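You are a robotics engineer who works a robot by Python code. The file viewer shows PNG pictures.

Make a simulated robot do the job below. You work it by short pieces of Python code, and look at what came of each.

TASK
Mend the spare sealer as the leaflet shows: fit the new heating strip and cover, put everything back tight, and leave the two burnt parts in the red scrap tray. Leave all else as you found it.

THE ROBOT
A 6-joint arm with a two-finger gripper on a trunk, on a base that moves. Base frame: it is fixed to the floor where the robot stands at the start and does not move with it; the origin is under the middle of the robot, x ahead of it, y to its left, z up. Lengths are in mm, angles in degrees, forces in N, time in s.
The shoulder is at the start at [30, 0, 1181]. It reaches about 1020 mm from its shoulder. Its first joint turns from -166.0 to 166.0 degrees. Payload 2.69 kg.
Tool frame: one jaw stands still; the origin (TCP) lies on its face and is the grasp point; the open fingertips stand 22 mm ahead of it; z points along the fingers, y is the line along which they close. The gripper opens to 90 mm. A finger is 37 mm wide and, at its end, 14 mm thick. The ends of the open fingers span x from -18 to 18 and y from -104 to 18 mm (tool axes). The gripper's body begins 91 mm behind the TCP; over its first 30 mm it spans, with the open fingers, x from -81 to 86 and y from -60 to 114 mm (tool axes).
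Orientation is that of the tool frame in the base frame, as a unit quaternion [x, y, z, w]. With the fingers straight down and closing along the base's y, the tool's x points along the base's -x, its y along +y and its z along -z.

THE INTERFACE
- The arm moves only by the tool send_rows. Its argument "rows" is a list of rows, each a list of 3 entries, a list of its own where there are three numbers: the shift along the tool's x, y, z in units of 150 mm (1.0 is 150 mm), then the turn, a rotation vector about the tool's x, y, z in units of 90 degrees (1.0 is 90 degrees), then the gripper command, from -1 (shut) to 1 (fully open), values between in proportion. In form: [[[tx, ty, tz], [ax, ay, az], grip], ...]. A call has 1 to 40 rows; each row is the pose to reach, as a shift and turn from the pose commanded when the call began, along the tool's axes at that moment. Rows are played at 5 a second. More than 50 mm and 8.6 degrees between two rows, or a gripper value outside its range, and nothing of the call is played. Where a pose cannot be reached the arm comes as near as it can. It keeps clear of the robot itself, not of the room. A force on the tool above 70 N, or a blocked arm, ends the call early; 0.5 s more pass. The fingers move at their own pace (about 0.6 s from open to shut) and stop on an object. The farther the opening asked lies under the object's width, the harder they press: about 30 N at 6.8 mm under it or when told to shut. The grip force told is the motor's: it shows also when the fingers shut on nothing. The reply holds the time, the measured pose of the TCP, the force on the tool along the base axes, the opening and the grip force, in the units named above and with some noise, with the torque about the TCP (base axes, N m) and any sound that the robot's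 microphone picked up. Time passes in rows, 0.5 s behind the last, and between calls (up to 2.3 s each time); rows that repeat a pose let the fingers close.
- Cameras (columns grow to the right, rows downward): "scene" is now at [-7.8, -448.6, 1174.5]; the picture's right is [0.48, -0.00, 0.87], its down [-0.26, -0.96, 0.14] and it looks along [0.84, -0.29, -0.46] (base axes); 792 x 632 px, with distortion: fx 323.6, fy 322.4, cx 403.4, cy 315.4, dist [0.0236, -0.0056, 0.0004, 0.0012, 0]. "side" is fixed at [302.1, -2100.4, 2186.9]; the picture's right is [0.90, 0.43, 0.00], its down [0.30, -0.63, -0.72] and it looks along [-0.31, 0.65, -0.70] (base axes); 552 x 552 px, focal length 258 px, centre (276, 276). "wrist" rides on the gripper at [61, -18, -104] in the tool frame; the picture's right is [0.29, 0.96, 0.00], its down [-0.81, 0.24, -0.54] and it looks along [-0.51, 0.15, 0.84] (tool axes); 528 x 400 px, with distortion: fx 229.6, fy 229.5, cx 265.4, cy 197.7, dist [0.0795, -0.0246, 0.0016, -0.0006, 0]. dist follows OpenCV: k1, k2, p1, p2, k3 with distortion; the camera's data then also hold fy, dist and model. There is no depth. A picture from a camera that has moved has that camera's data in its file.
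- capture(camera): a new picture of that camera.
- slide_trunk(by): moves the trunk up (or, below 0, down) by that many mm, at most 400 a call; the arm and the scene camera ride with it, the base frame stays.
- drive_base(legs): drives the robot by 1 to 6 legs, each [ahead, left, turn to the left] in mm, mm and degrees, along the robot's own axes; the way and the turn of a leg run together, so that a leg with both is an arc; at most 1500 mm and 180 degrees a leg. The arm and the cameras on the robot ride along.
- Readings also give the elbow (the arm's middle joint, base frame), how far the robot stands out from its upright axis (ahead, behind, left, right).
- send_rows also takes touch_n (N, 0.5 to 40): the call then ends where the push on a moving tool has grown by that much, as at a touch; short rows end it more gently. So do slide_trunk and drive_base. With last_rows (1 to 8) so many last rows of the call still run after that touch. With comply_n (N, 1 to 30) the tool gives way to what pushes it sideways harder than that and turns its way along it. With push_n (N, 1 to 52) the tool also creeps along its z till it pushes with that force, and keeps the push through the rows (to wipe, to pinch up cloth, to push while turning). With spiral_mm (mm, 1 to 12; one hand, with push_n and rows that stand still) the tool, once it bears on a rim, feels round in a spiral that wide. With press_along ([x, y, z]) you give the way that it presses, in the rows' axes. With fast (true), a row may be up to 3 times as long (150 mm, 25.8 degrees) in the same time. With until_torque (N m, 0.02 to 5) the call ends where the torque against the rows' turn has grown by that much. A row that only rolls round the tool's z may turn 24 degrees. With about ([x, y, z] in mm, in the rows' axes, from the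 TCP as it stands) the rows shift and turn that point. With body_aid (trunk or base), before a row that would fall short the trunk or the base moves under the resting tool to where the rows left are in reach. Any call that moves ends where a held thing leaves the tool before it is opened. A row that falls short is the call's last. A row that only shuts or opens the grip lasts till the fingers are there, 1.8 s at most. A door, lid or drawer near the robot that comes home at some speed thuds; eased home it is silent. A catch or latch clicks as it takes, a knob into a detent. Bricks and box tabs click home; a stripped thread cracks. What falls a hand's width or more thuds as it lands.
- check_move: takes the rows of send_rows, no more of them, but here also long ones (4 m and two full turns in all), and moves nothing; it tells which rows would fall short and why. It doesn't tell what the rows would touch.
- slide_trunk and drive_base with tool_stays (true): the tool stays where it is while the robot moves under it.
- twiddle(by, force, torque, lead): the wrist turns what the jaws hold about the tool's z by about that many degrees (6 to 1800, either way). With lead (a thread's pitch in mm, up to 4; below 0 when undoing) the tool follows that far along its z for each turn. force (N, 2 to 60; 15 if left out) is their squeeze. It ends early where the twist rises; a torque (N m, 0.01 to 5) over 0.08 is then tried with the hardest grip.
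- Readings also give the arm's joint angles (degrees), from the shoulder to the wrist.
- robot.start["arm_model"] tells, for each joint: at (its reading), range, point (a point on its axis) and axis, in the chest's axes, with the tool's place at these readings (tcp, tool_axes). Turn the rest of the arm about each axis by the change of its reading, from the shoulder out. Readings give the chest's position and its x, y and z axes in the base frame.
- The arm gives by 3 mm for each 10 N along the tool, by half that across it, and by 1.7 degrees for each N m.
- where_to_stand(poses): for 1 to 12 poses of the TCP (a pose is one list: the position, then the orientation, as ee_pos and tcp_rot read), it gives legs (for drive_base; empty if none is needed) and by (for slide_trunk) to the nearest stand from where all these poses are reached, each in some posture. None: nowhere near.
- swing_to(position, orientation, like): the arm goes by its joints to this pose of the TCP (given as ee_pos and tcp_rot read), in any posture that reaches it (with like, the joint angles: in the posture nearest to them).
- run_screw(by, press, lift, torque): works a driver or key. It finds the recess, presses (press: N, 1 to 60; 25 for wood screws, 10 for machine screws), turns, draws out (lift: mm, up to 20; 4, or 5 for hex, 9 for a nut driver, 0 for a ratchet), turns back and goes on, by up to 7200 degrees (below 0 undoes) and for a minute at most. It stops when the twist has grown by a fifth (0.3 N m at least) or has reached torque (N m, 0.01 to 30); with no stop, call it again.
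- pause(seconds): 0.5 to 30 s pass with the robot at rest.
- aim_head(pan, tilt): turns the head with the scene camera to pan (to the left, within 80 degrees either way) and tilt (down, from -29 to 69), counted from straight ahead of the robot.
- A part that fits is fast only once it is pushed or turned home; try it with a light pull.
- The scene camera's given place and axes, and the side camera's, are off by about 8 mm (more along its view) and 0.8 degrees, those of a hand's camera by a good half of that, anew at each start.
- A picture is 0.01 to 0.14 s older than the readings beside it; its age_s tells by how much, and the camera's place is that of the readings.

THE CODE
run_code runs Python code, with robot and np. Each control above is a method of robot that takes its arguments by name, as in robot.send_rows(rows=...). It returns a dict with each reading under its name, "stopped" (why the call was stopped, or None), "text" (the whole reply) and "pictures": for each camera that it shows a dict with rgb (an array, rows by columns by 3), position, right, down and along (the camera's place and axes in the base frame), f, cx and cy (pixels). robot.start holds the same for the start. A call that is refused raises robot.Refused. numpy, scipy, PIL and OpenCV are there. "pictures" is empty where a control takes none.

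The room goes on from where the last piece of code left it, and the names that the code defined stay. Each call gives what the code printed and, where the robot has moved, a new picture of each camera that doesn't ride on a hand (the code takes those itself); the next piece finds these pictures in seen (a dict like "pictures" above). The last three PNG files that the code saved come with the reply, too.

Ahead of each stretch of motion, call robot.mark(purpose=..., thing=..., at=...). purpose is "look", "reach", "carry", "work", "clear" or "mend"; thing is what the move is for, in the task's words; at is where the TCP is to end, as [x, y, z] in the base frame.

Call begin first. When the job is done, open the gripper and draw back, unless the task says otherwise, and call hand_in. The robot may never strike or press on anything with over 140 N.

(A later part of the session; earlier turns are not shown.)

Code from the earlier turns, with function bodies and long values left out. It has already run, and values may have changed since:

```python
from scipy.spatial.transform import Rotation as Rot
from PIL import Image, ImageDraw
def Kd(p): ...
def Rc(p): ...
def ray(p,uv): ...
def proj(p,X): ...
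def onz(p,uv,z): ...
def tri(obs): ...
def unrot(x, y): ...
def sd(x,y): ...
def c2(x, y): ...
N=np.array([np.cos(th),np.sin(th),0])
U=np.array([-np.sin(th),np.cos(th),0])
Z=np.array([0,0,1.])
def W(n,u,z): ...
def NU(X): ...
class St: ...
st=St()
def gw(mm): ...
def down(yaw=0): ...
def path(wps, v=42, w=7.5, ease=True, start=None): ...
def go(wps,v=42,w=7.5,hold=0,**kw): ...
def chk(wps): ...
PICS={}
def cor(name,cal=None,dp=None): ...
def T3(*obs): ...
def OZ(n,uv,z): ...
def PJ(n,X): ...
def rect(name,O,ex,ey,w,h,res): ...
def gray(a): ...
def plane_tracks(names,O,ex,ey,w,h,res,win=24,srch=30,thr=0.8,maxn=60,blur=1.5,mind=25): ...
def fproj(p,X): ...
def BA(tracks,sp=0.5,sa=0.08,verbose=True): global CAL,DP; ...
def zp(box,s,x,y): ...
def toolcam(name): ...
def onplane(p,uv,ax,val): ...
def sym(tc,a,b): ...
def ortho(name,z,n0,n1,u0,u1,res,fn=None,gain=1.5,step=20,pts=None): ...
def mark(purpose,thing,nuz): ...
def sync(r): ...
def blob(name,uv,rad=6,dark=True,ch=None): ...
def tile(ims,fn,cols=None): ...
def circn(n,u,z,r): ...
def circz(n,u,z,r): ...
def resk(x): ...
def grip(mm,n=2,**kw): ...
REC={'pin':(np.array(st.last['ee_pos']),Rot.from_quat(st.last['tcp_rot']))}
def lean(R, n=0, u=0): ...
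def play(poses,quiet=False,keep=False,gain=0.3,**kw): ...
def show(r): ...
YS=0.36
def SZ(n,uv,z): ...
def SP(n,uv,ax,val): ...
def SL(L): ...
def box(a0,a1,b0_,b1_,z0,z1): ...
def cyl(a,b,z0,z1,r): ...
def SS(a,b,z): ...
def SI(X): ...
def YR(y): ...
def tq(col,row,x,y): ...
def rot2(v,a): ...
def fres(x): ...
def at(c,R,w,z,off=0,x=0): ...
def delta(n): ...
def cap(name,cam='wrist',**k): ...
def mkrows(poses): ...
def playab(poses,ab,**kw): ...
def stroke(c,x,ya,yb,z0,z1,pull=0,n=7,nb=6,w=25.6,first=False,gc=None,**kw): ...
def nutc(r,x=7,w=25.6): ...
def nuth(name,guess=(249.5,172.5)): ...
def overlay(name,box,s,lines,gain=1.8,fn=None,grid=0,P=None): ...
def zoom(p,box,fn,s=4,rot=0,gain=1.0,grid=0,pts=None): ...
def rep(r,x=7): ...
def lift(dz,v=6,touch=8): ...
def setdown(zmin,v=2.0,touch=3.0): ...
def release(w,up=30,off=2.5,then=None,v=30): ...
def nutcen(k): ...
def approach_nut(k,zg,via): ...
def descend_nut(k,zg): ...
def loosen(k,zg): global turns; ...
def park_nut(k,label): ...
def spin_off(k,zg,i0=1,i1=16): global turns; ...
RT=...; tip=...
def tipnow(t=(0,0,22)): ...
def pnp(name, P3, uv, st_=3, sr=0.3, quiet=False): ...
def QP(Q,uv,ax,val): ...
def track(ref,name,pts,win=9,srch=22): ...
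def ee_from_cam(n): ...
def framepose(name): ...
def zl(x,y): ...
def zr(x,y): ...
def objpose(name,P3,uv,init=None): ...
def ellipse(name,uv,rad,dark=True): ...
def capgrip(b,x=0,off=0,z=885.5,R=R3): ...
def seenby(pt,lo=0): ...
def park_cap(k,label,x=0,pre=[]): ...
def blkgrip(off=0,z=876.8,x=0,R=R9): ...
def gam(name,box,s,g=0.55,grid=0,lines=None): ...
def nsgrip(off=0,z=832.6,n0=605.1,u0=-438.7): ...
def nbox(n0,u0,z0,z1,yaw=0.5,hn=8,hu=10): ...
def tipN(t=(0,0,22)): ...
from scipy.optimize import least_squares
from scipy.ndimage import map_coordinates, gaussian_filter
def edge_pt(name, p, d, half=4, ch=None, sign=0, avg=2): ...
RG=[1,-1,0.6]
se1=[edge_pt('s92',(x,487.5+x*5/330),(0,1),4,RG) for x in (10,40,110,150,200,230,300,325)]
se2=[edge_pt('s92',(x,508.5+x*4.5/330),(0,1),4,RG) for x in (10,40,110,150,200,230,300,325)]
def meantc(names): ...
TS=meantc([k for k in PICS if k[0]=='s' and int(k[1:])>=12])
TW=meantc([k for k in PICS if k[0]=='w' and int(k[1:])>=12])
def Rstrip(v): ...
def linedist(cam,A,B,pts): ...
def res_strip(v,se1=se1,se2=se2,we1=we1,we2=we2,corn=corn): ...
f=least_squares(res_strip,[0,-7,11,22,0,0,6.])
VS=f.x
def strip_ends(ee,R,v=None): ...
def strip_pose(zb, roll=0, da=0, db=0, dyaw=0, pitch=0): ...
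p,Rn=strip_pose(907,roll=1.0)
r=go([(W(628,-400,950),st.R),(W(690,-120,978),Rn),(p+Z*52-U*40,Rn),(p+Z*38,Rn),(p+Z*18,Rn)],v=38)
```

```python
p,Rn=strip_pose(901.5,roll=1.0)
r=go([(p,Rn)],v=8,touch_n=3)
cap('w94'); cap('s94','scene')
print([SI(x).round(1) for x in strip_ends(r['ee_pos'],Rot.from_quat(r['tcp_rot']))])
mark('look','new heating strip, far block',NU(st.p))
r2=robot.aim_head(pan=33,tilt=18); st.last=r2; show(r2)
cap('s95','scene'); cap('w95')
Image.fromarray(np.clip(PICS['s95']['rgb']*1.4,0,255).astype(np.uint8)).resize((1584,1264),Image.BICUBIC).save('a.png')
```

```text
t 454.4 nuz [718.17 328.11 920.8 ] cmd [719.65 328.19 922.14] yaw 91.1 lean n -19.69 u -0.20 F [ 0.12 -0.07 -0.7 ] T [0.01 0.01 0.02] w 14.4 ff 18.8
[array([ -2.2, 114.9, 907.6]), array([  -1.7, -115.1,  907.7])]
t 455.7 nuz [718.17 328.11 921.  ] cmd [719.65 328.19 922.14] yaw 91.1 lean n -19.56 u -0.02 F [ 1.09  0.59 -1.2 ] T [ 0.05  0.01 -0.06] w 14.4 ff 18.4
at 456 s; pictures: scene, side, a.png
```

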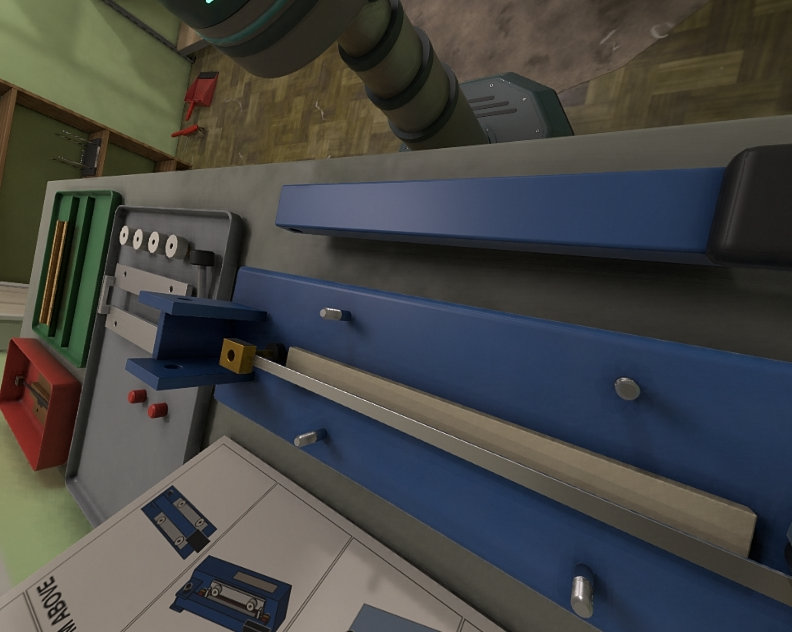

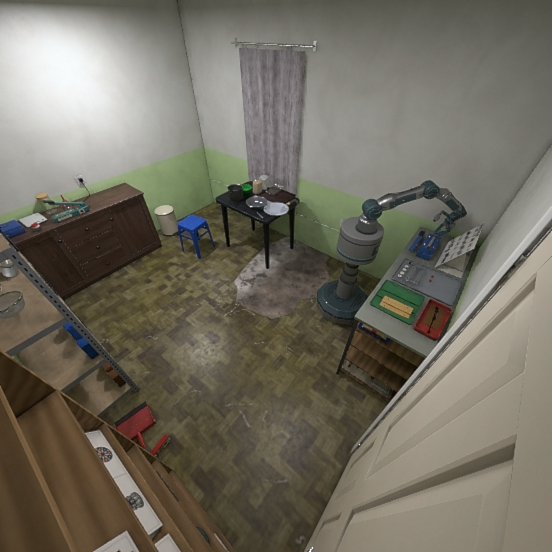

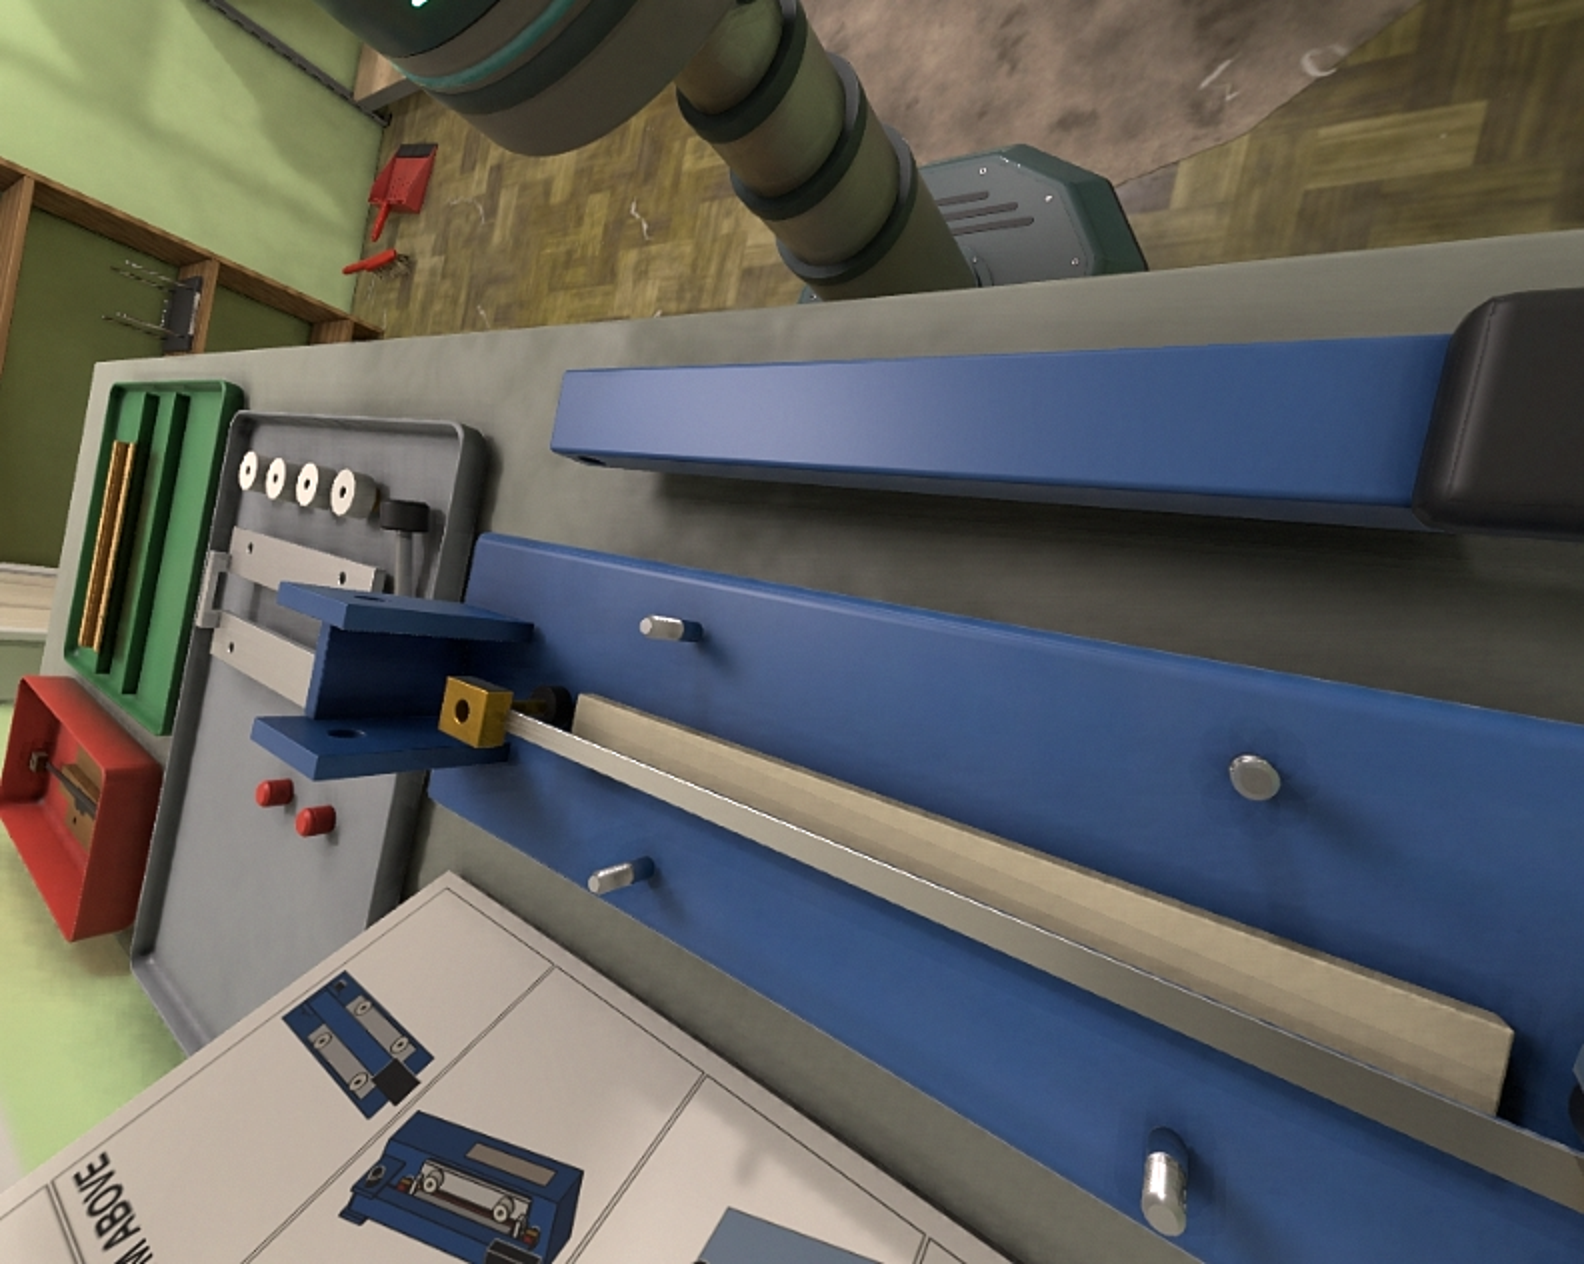

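```python
POST=cyl(0,-115,880.5,896,2.6)+cyl(0,-115,875,880.5,7)+sum([cyl(a,b,875,893.8,3) for a in(-34,34) for b in(-65,65)],[])+box(-8,8,-98.5,98.5,875,881)
tile([gam('s95',(210,320,310,390),8,0.55,10),gam('s95',(210,320,310,390),8,0.55,10,POST),gam('s95',(310,295,360,330),8,0.7,10,POST),gam('s95',(285,420,335,455),8,0.7,10,POST),gam('s95',(600,370,650,405),8,0.7,10,POST),gam('s95',(560,560,610,625),8,0.7,10,POST)],'a.png',cols=2)
```

```text
at 456 s; pictures: a.png
```

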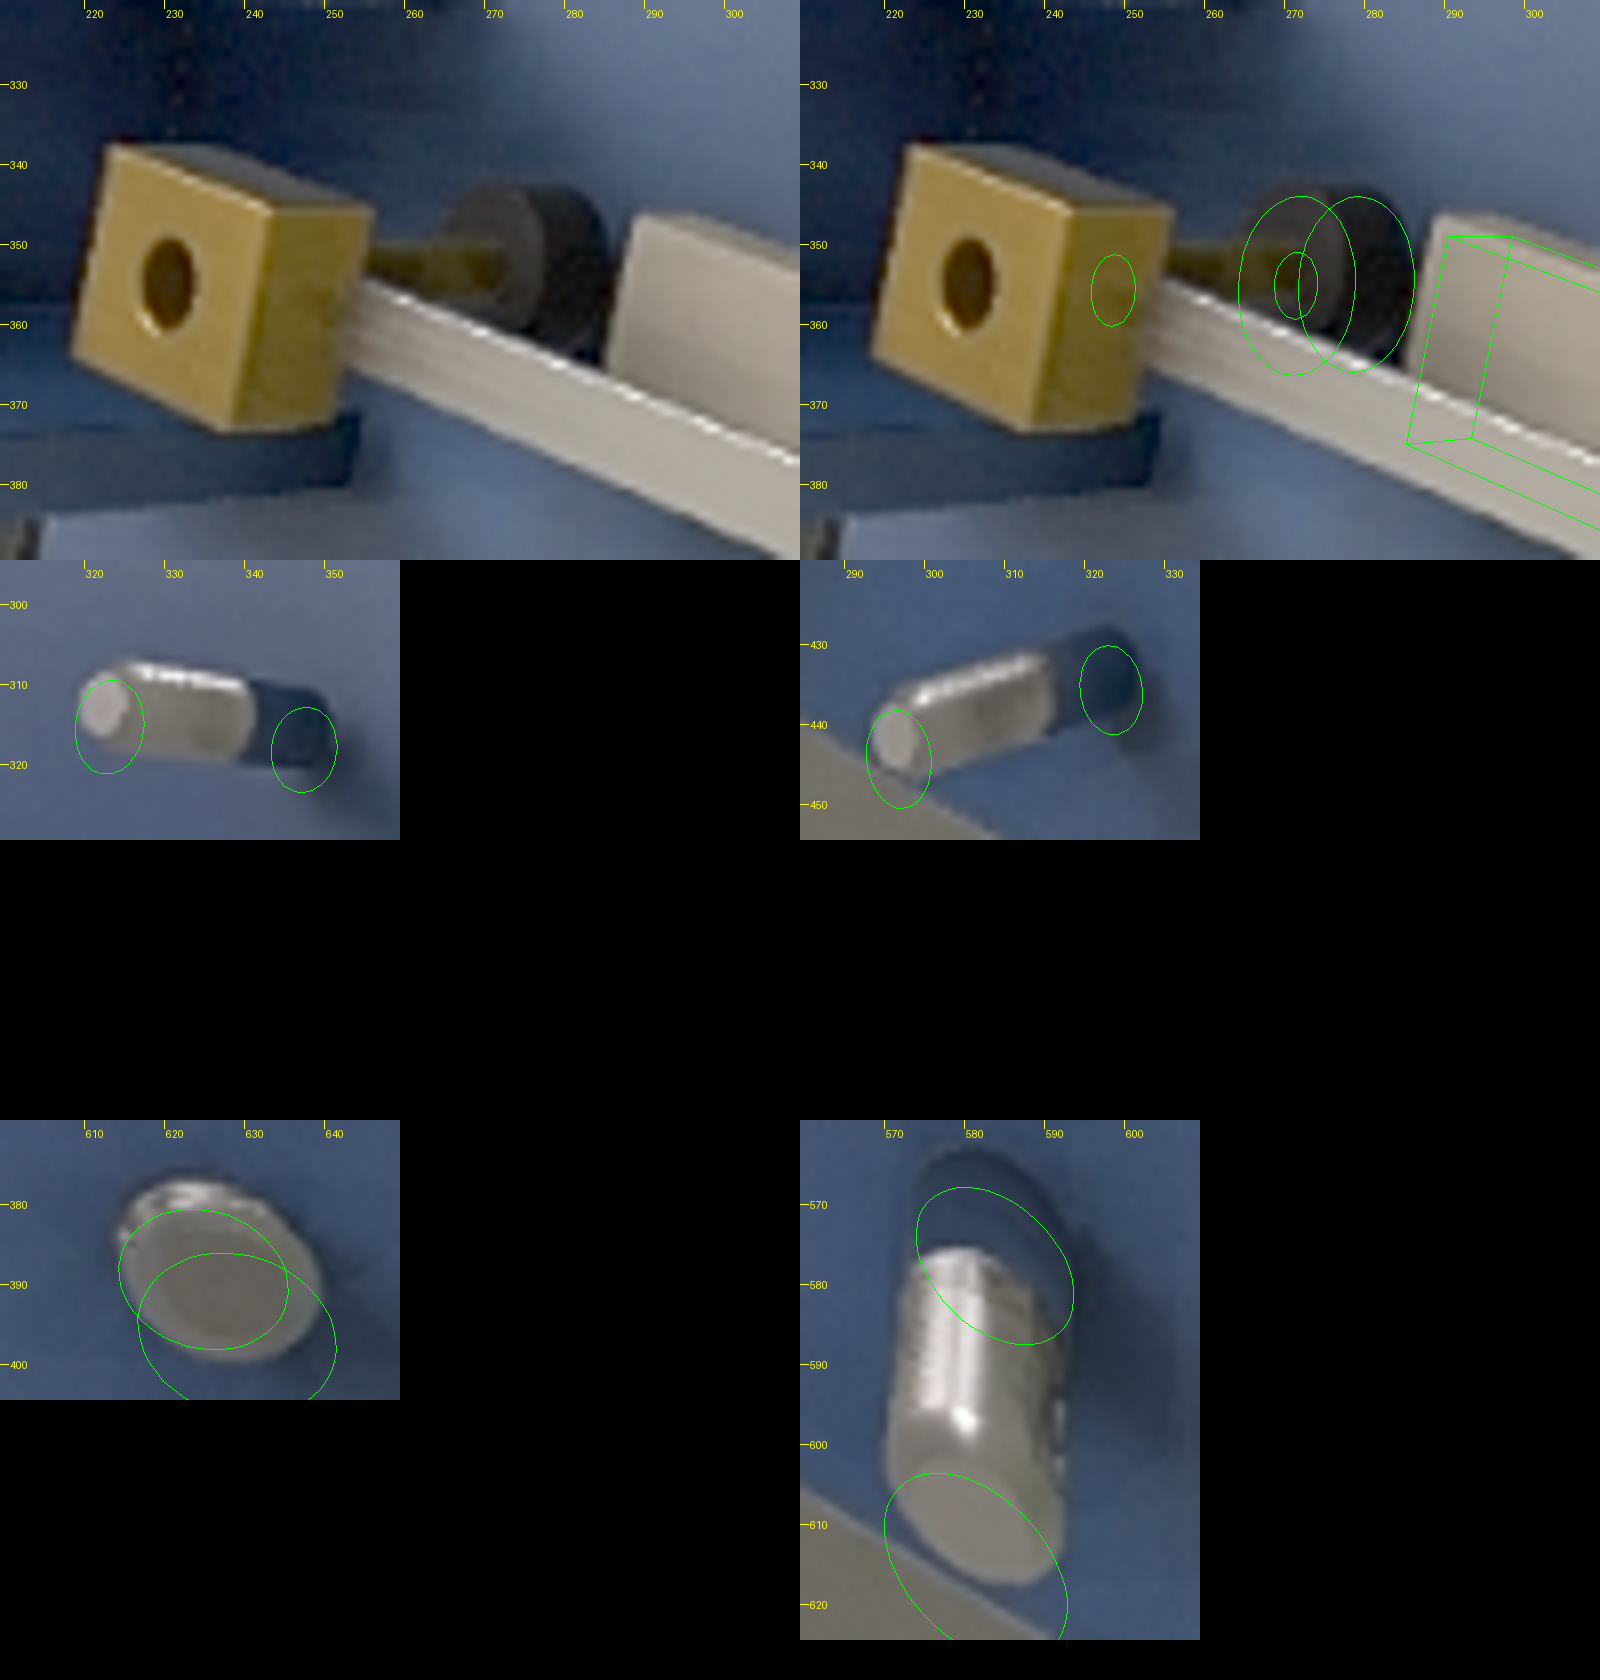

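```python
def refit(name,pts,sp=1.5,sr=0.12,spx=0.5):
    p0=cor(name)
    def mk(v):
        q=dict(p0); q['position']=np.array(p0['position'])+v[:3]; dR=Rot.from_rotvec(np.radians(v[3:]))
        for k in('right','down','along'): q[k]=dR.apply(p0[k])
        return q
    X=[SS(*a) for a,_ in pts]; uv=np.array([b for _,b in pts])
    f=least_squares(lambda v:np.r_[(proj(mk(v),X)-uv).ravel()/spx,v[:3]/sp,v[3:]/sr],np.zeros(6))
    print(name,'shift',NU(f.x[:3]).round(2),'rot',f.x[3:].round(2),'res',(f.fun[:-6]*spx).round(1))
    return mk(f.x)
def onb(cam,uv,b):
    o,v=ray(cam,uv); A=SI(o); B=SI(o+v*100); return A+(B-A)*(b-A[1])/(B[1]-A[1])
def onzS(cam,uv,z): return SI(onz(cam,uv,z))
c95=refit('s95',[((-34,-65,893.8),(322.3,312.5)),((34,-65,893.8),(296,441.8)),((-34,65,893.8),(627.7,391)),((34,65,893.8),(581.2,609.6))])
print('far hole',onb(c95,(230.5,355),-115).round(1),onb(c95,(230.5,355),-114).round(1),' post mid',onb(c95,(258,354),-115).round(1), 'collar',onb(c95,(270.5,353),-115).round(1))
print([onb(c95,uv,b).round(1) for uv,b in [((222.7,337.3),-125),((218.3,364),-125),((243,345.5),-105),((237.7,373.3),-105),((256.3,345.2),-105),((251,372.8),-105)]])
tile([gam('s94',(235,340,295,385),8,0.7,10),gam('s94',(230,520,310,590),8,0.7,10),gam('w95',(170,30,230,80),8,0.7,10),gam('w95',(295,70,355,120),8,0.7,10)],'a.png',cols=2)
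Image.fromarray(PICS['s94']['rgb']).save('b.png')
```

```text
s95 shift [ 1.47  0.38 -0.22] rot [ 0.07 -0.05 -0.09] res [ 0.1  0.1  0.3 -0.1  0.3 -0.2 -0.5  0.2]
far hole [   0.6 -115.   906.3] [   0.4 -114.   906.9]  post mid [   0.4 -115.   889.3] collar [  -0.  -115.   880.7]
[array([  -7.2, -125. ,  906.7]), array([   8.5, -125. ,  906.2]), array([  -7.2, -105. ,  906.7]), array([   8.3, -105. ,  906.6]), array([  -7.4, -105. ,  898.8]), array([   8.6, -105. ,  898.7])]
at 456 s; pictures: a.png, b.png
```

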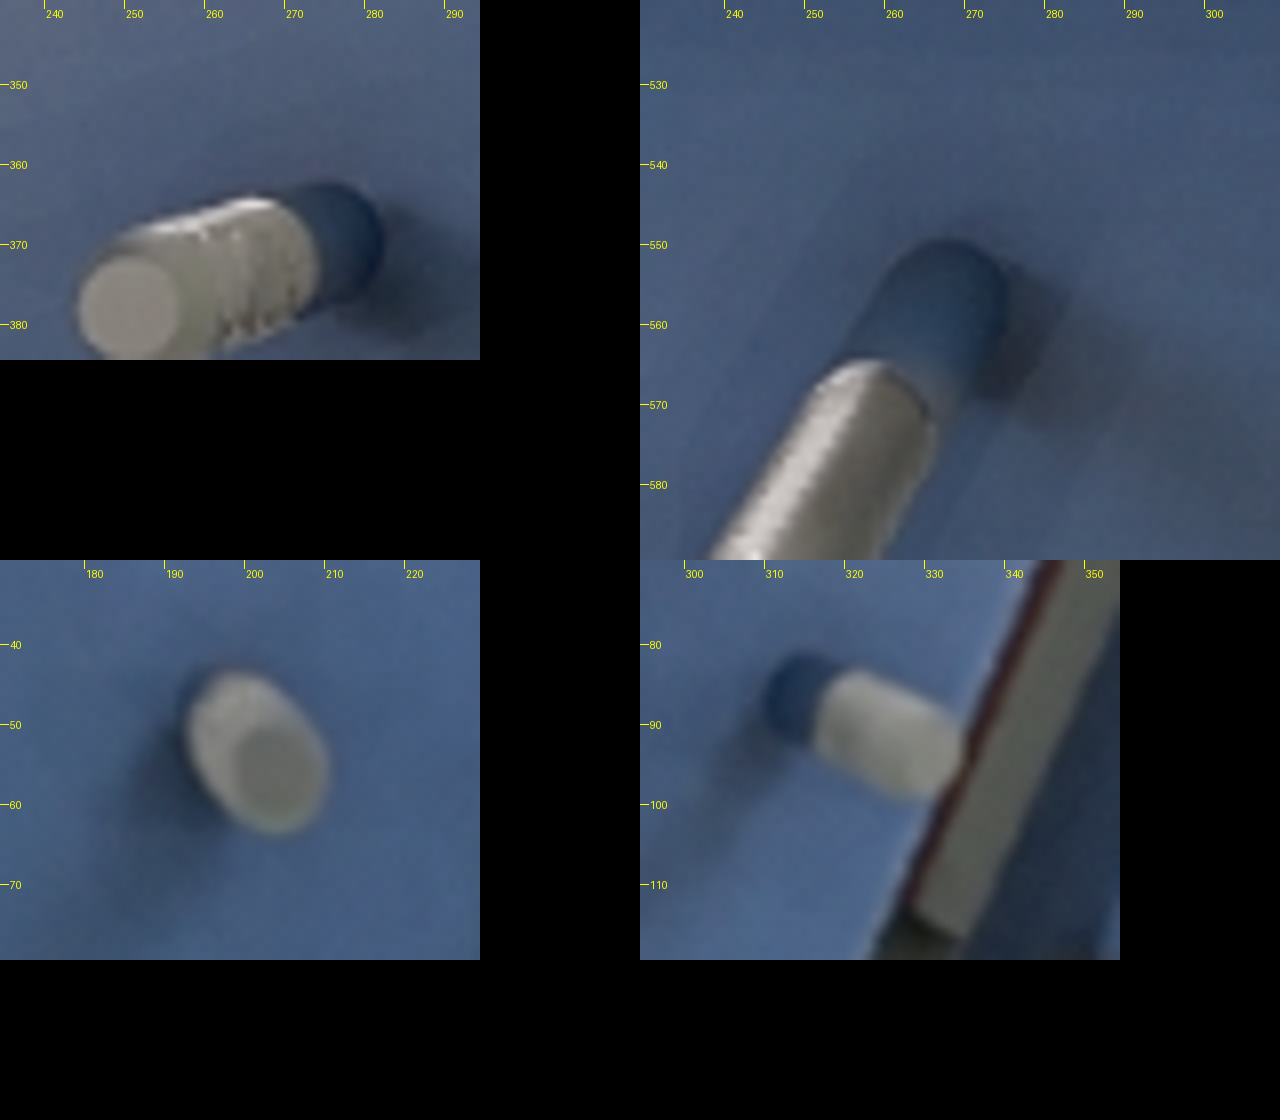

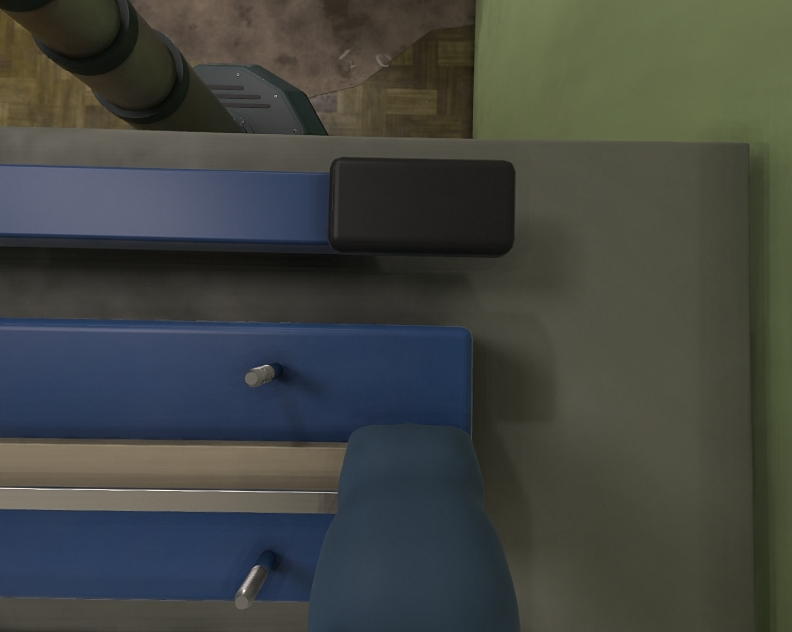

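```python
def camat(T,ee,R):
    q=dict(T); q['position']=np.array(ee)+R.apply(T['position'])
    for k in('right','down','along'): q[k]=R.apply(T[k])
    return q
def handfit(ee,q,obs,sp=2.0,sr=0.15,verbose=True):
    # obs: list of (toolcam, sealer point, uv, sigma); gives the hand's pose as the sealer frame sees it
    R0=Rot.from_quat(q)
    def fn(v):
        R=Rot.from_rotvec(np.radians(v[3:]))*R0
        return np.r_[np.concatenate([(proj(camat(T,np.array(ee)+v[:3],R),[SS(*X)])[0]-uv)/s for T,X,uv,s in obs]),v[:3]/sp,v[3:]/sr]
    f=least_squares(fn,np.zeros(6))
    if verbose: print('hand shift',NU(f.x[:3]).round(2),'rot',NU(f.x[3:]).round(2),'res',f.fun[:-6].round(1))
    return np.array(ee)+f.x[:3],Rot.from_rotvec(np.radians(f.x[3:]))*R0
im=gam('s94',(225,580,265,620),8,0.7,5); im.save('a.png')
bl=blob('s94',(241.5,601.5),6,dark=False); print(bl)
ee,Rh=handfit(PICS['s94']['ee'],PICS['s94']['q'],[(TS,(-34,65,893.8),(250.6,377.8),.5),(TS,(34,65,893.8),(241.6,602.3),.7),(TW,(34,65,893.8),(204,56.3),.7),(TW,(-34,65,893.8),(329.5,94.5),1.2)])
print([SI(x).round(1) for x in strip_ends(ee,Rh)])
```

```text
(241.49104859335037, 601.5115089514067)
hand shift [2.64 0.37 0.64] rot [-0.   -0.   -0.11] res [ 0.8  1.6 -0.8 -0.6  1.5 -0.1  1.   0.3]
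[array([  0.5, 115.2, 908.2]), array([   0.5, -114.8,  908.4])]
at 456 s; pictures: a.png
```

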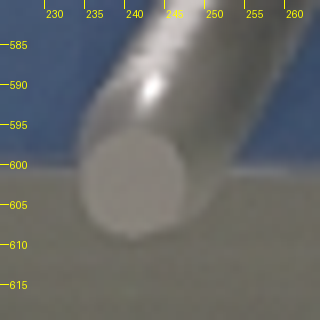

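```python
mark('carry','new heating strip',NU(st.p-Z*19))
r=go([(st.p-N*0.4-Z*9.5,st.R)],v=2.5,touch_n=2.5,keep=True)
cap('s96','scene'); cap('w96')
tile([gam('s96',(190,310,310,400),6,0.55,10),gam('w96',(210,120,320,210),6,0.7,10)],'a.png')
```

```text
t 457.1 nuz [718.55 328.62 912.8 ] cmd [719.25 328.19 912.64] yaw 91.1 lean n -19.53 u -0.18 F [ 1.26 -0.5  -0.3 ] T [ 0.05 -0.03  0.  ] w 14.4 ff 18.3
at 457 s; pictures: scene, side, a.png
```

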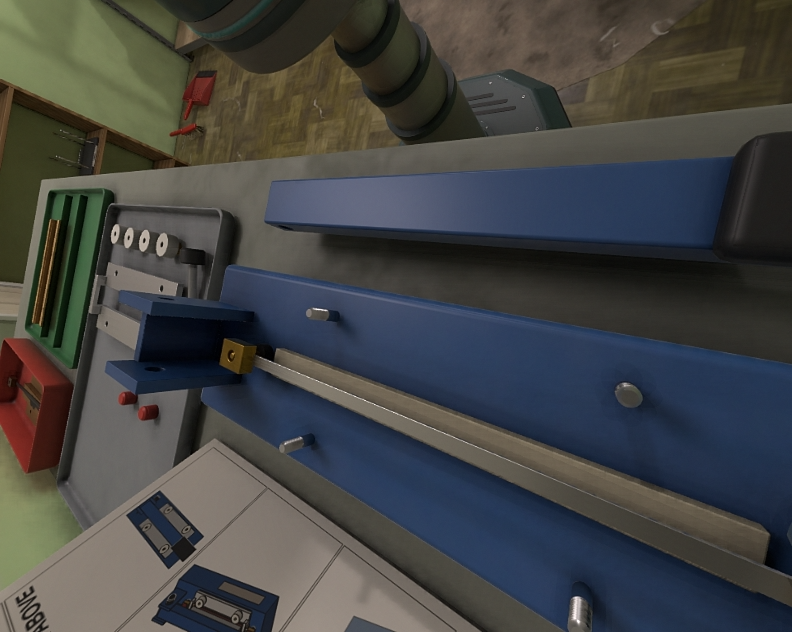

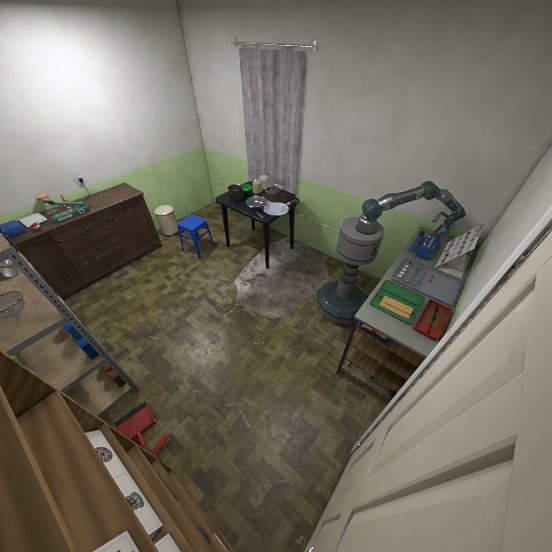

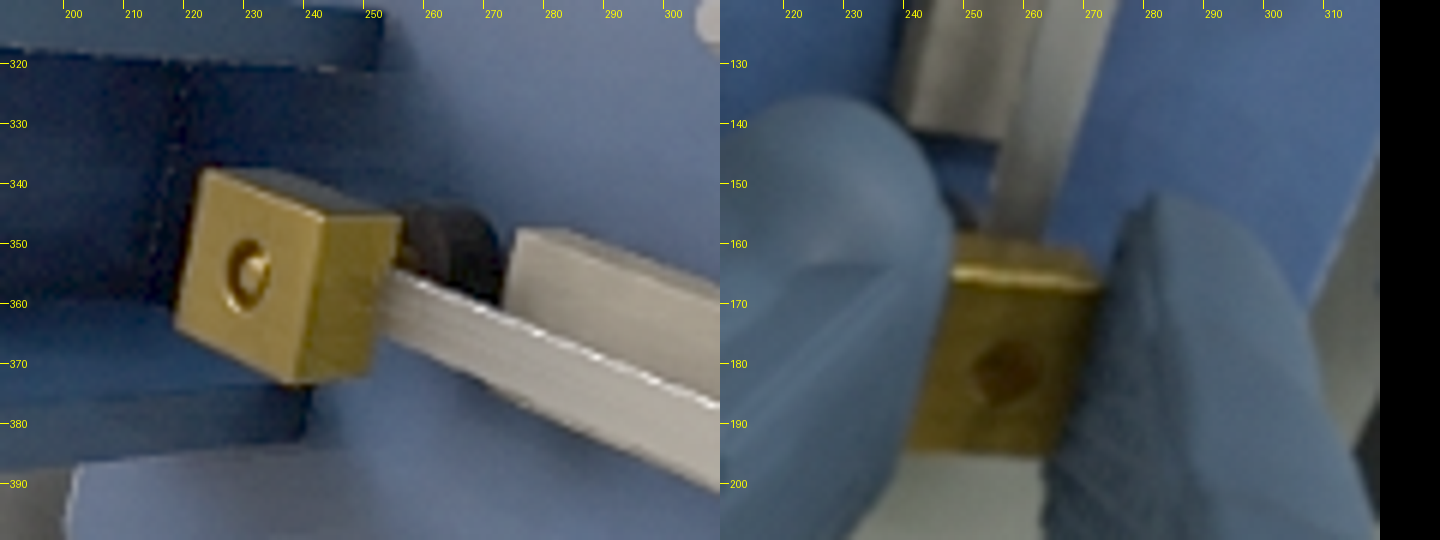

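```python
r=go([(st.p-Z*10.0,st.R)],v=2.5,touch_n=2.5,keep=True)
cap('s97','scene'); cap('w97')
print([SI(x).round(1) for x in strip_ends(r['ee_pos'],Rot.from_quat(r['tcp_rot']))])
tile([gam('s97',(190,310,310,400),6,0.55,10),gam('w97',(210,120,320,210),6,0.7,10)],'a.png')
```

```text
t 458.8 nuz [717.99 328.79 902.5 ] cmd [719.25 328.19 902.64] yaw 91.1 lean n -19.53 u -0.18 F [-0.99 -0.15 -0.5 ] T [ 0.02  0.03 -0.04] w 14.4 ff 18.0
   >> stopped in row 5: the force on the tool changed by as much as was asked; the commanded pose now lies on the row's line, as far along as the tool got
[array([ -2.3, 115.6, 889.3]), array([  -1.8, -114.4,  889.3])]
at 459 s; pictures: scene, side, a.png
```

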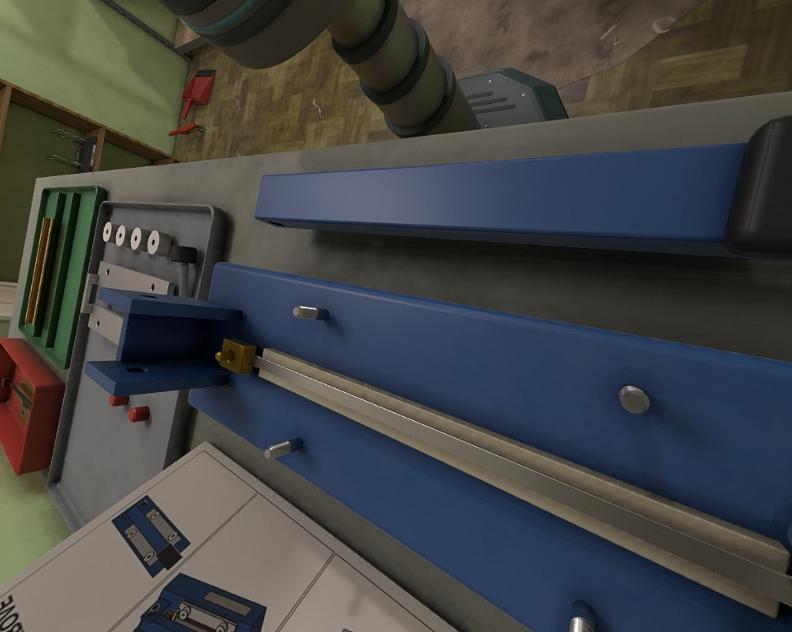

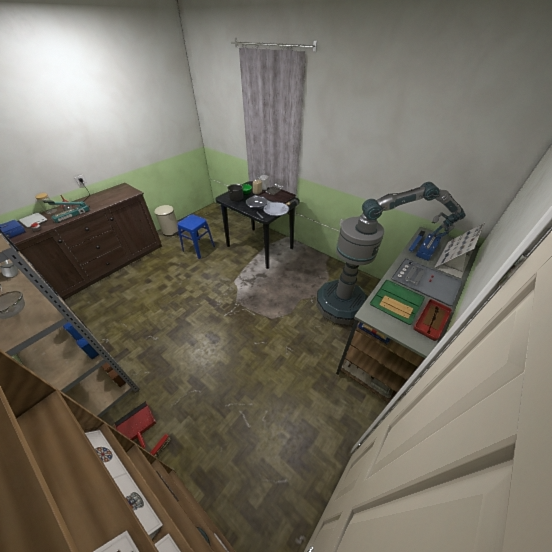

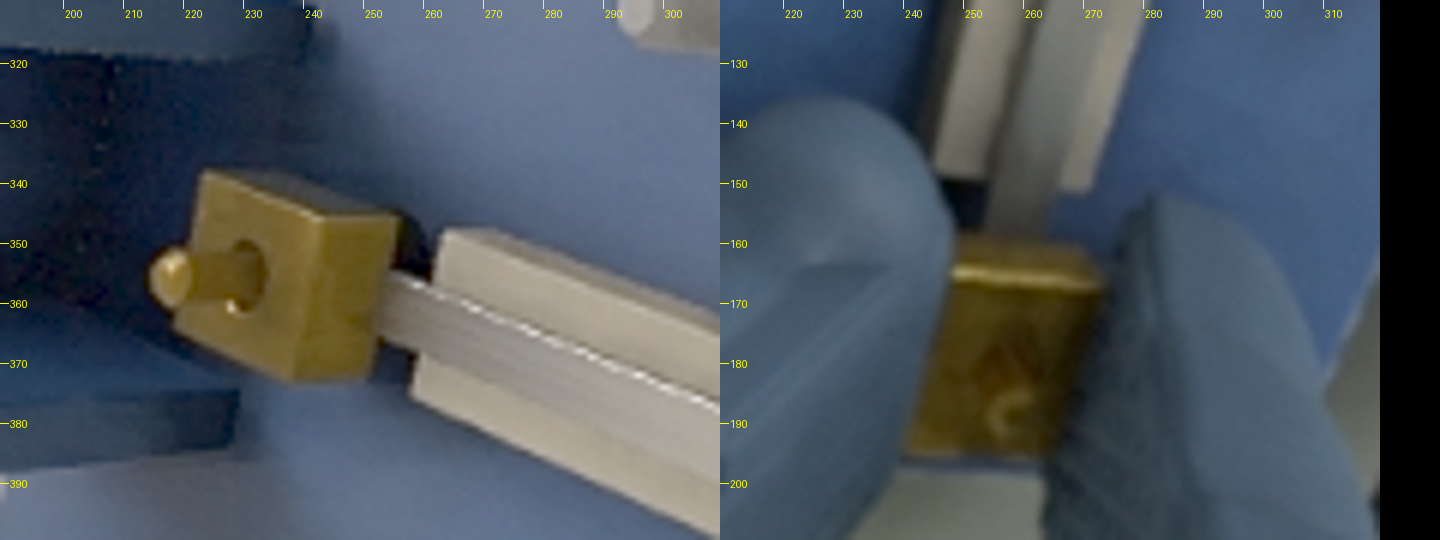

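```python
REC['newstrip']=(np.array(st.last['ee_pos']),Rot.from_quat(st.last['tcp_rot']))
mark('clear','new heating strip',NU(st.p+Z*45))
r=release(19.5,up=45,off=0.8,v=24)
cap('s98','scene'); cap('w98')
r2=robot.aim_head(pan=0,tilt=18); st.last=r2
tile([gam('s98',(210,300,330,390),6,0.55,10),gam('w98',(190,90,310,180),6,0.7,10)],'a.png')
CL=lambda n,u:[circz(n,u,823,8),circz(n,u,836,8),circz(n,u,838,6)]
tile([gam('w74',(220,125,280,185),9,0.7,10,CL(850,-140)),gam('w79',(220,115,280,175),9,0.7,10,CL(850,-195)),gam('s79',(505,415,570,480),8,0.6,10,CL(850,-140))],'b.png')
```

```text
t 460.6 nuz [717.37 327.18 948.  ] cmd [718.16 327.88 947.93] yaw 91.1 lean n -19.69 u -0.20 F [-0.05 -0.22 -0.8 ] T [0.04 0.   0.01] w 19.6 ff 0.0
at 462 s; pictures: scene, side, a.png, b.png
```

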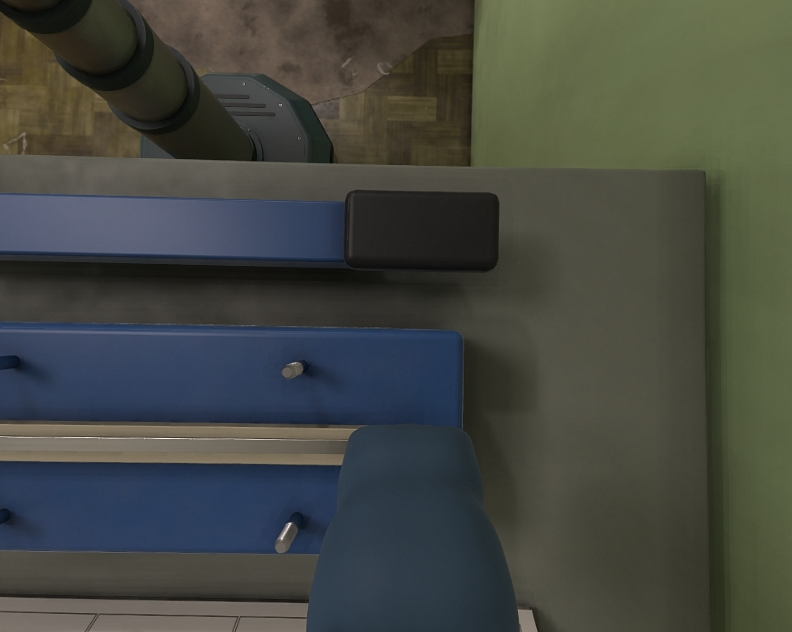

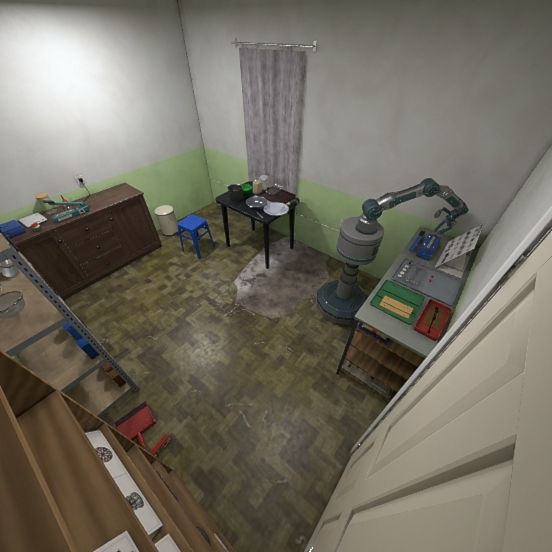

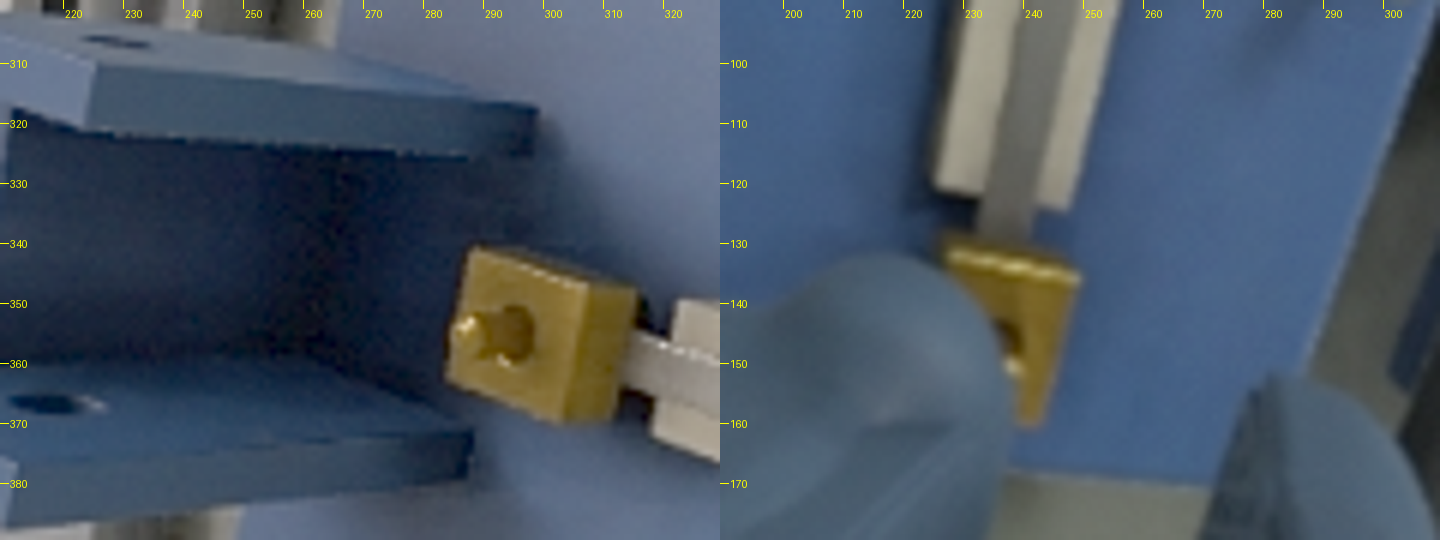

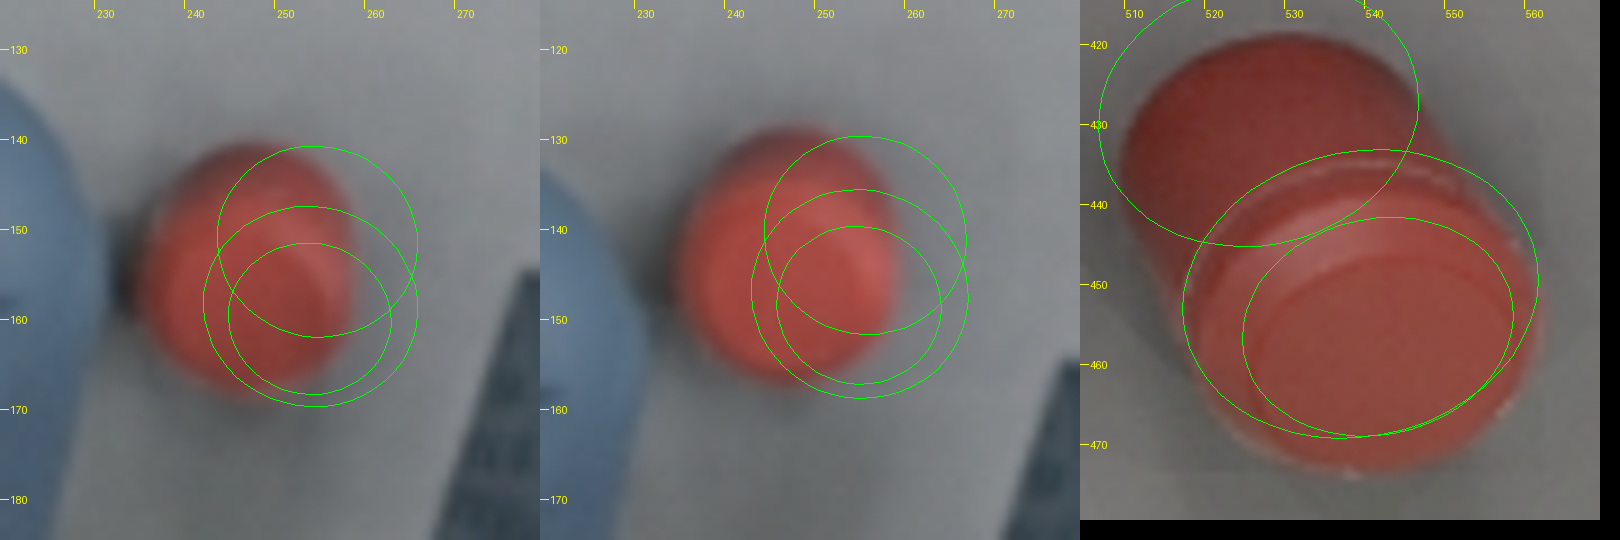

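```python
print(T3(('s79',(542.5,458.7)),('w74',(246.5,158))))
R6=RT(6,90.4)
def trayc(n,u,x=0,off=0,z=823.6): return tip(W(n-8-(836-z)*np.tan(np.radians(6))*(z<836)-off,u,z),R6,(x,0,22))
mark('reach','red cap, left',NU(trayc(854,-139)))
r=go([(W(728,270,968),RT(16),gw(22)),(W(770,50,972),RT(10),gw(25)),(W(835,-120,915),R6),(trayc(854,-139,off=4,z=850),R6,gw(25))])
cap('w99'); cap('s99','scene')
tile([gam('w99',(200,110,300,200),7,0.7,10,CL(854,-139)),gam('s99',(230,400,330,500),6,0.6,10,CL(855,-195))],'a.png')
```

```text
(array([ 854.89, -137.8 ,  833.85]), [0.4, 0.4])
t 465.8 nuz [ 842.55 -139.86  873.6 ] cmd [ 843.78 -139.24  872.4 ] yaw 90.9 lean n -6.10 u -0.25 F [-0.05  0.19  0.  ] T [-0.05 -0.01  0.  ] w 24.3 ff 0.0
at 466 s; pictures: scene, side, a.png
```

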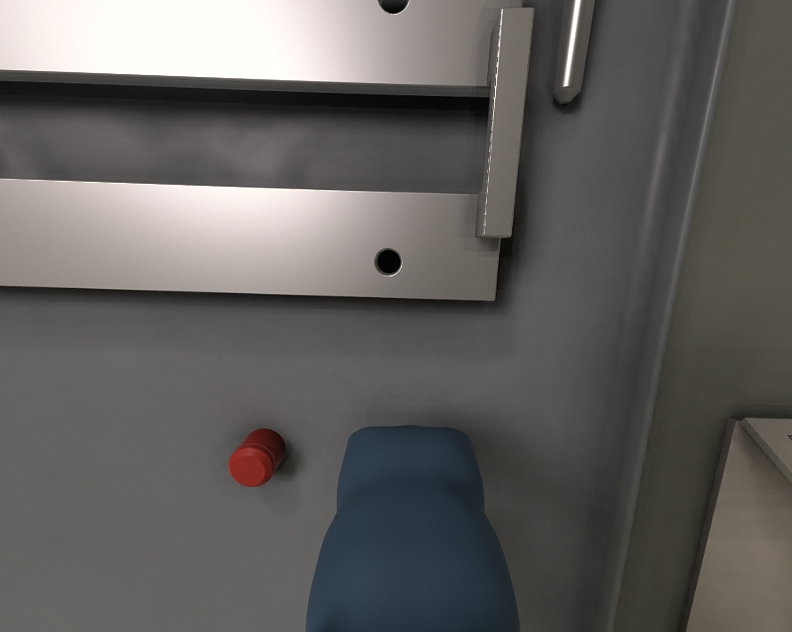

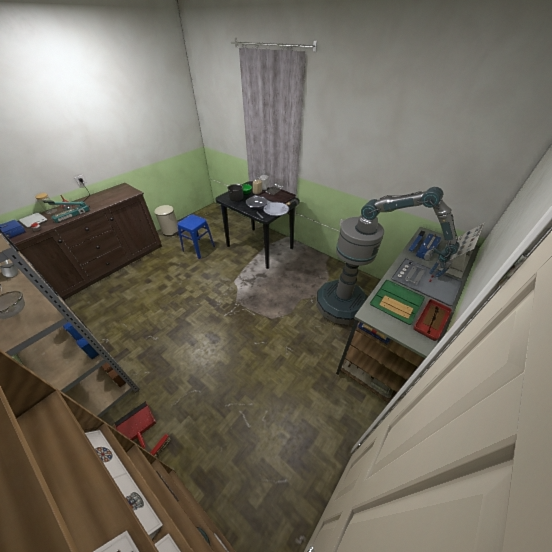

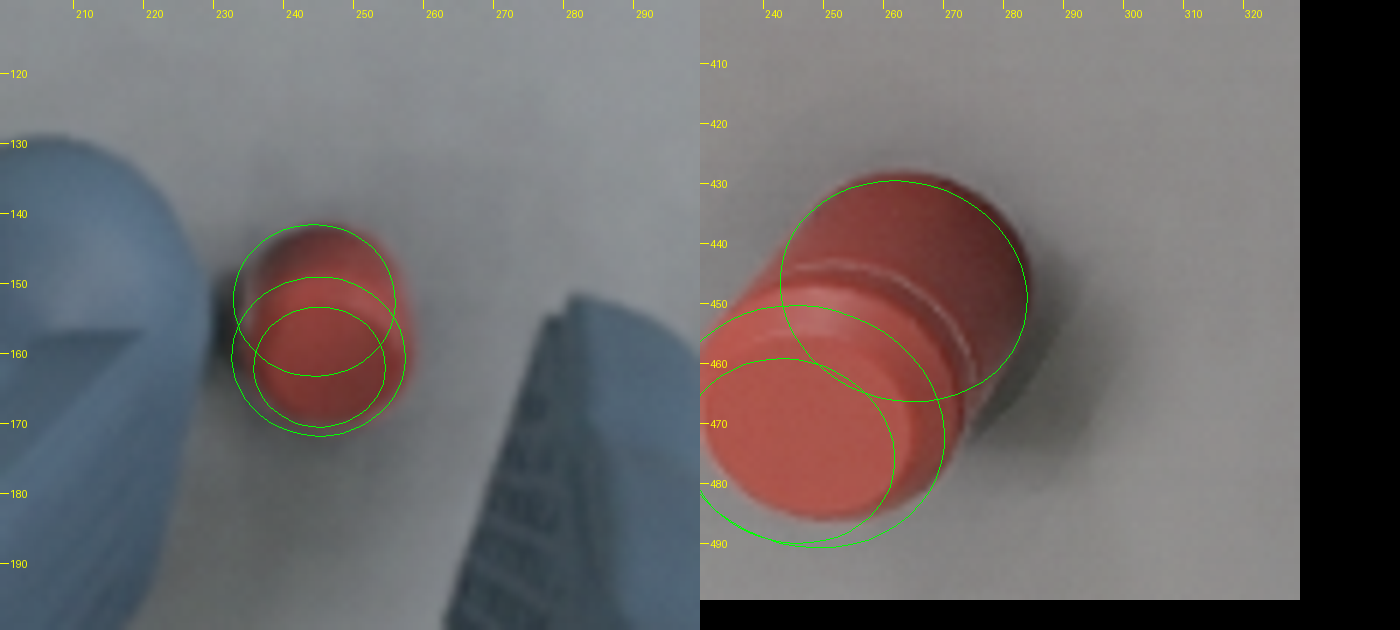

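```python
R9=RT(9,90.4)
def trayc(n,u,x=0,off=0,z=823.6): return tip(W(n-8-10.8*np.tan(np.radians(9))-off,u,z),R9,(x,0,22))
def pick_cap(n,u,x=0):
    r=go([(trayc(n,u,x,2.0,838),R9,gw(21.5)),(trayc(n,u,x,2.0,827),R9,gw(21.5))],v=12,touch_n=5,quiet=True)
    if r['stopped']: show(r); return r
    r=go([(trayc(n,u,x,2.0,822.3),R9)],v=2.5,touch_n=2.0); print(tipN((x,0,22)))
    return r
r=pick_cap(853,-139.3)
cap('w100')
tile([gam('w100',(210,130,300,210),8,0.7,10),gam('w71',(210,130,300,210),8,0.7,10)],'a.png')
```

```text
t 468.6 nuz [ 845.62 -138.14  846.1 ] cmd [ 844.69 -139.09  846.16] yaw 90.8 lean n -8.65 u -0.17 F [ 0.53 -0.07  0.9 ] T [ 0.01  0.01 -0.02] w 21.8 ff 0.1
   >> stopped in row 3: the force on the tool changed by as much as was asked; the commanded pose now lies on the row's line, as far along as the tool got
[ 842.31 -138.21  824.35]
at 469 s; pictures: scene, side, a.png
```

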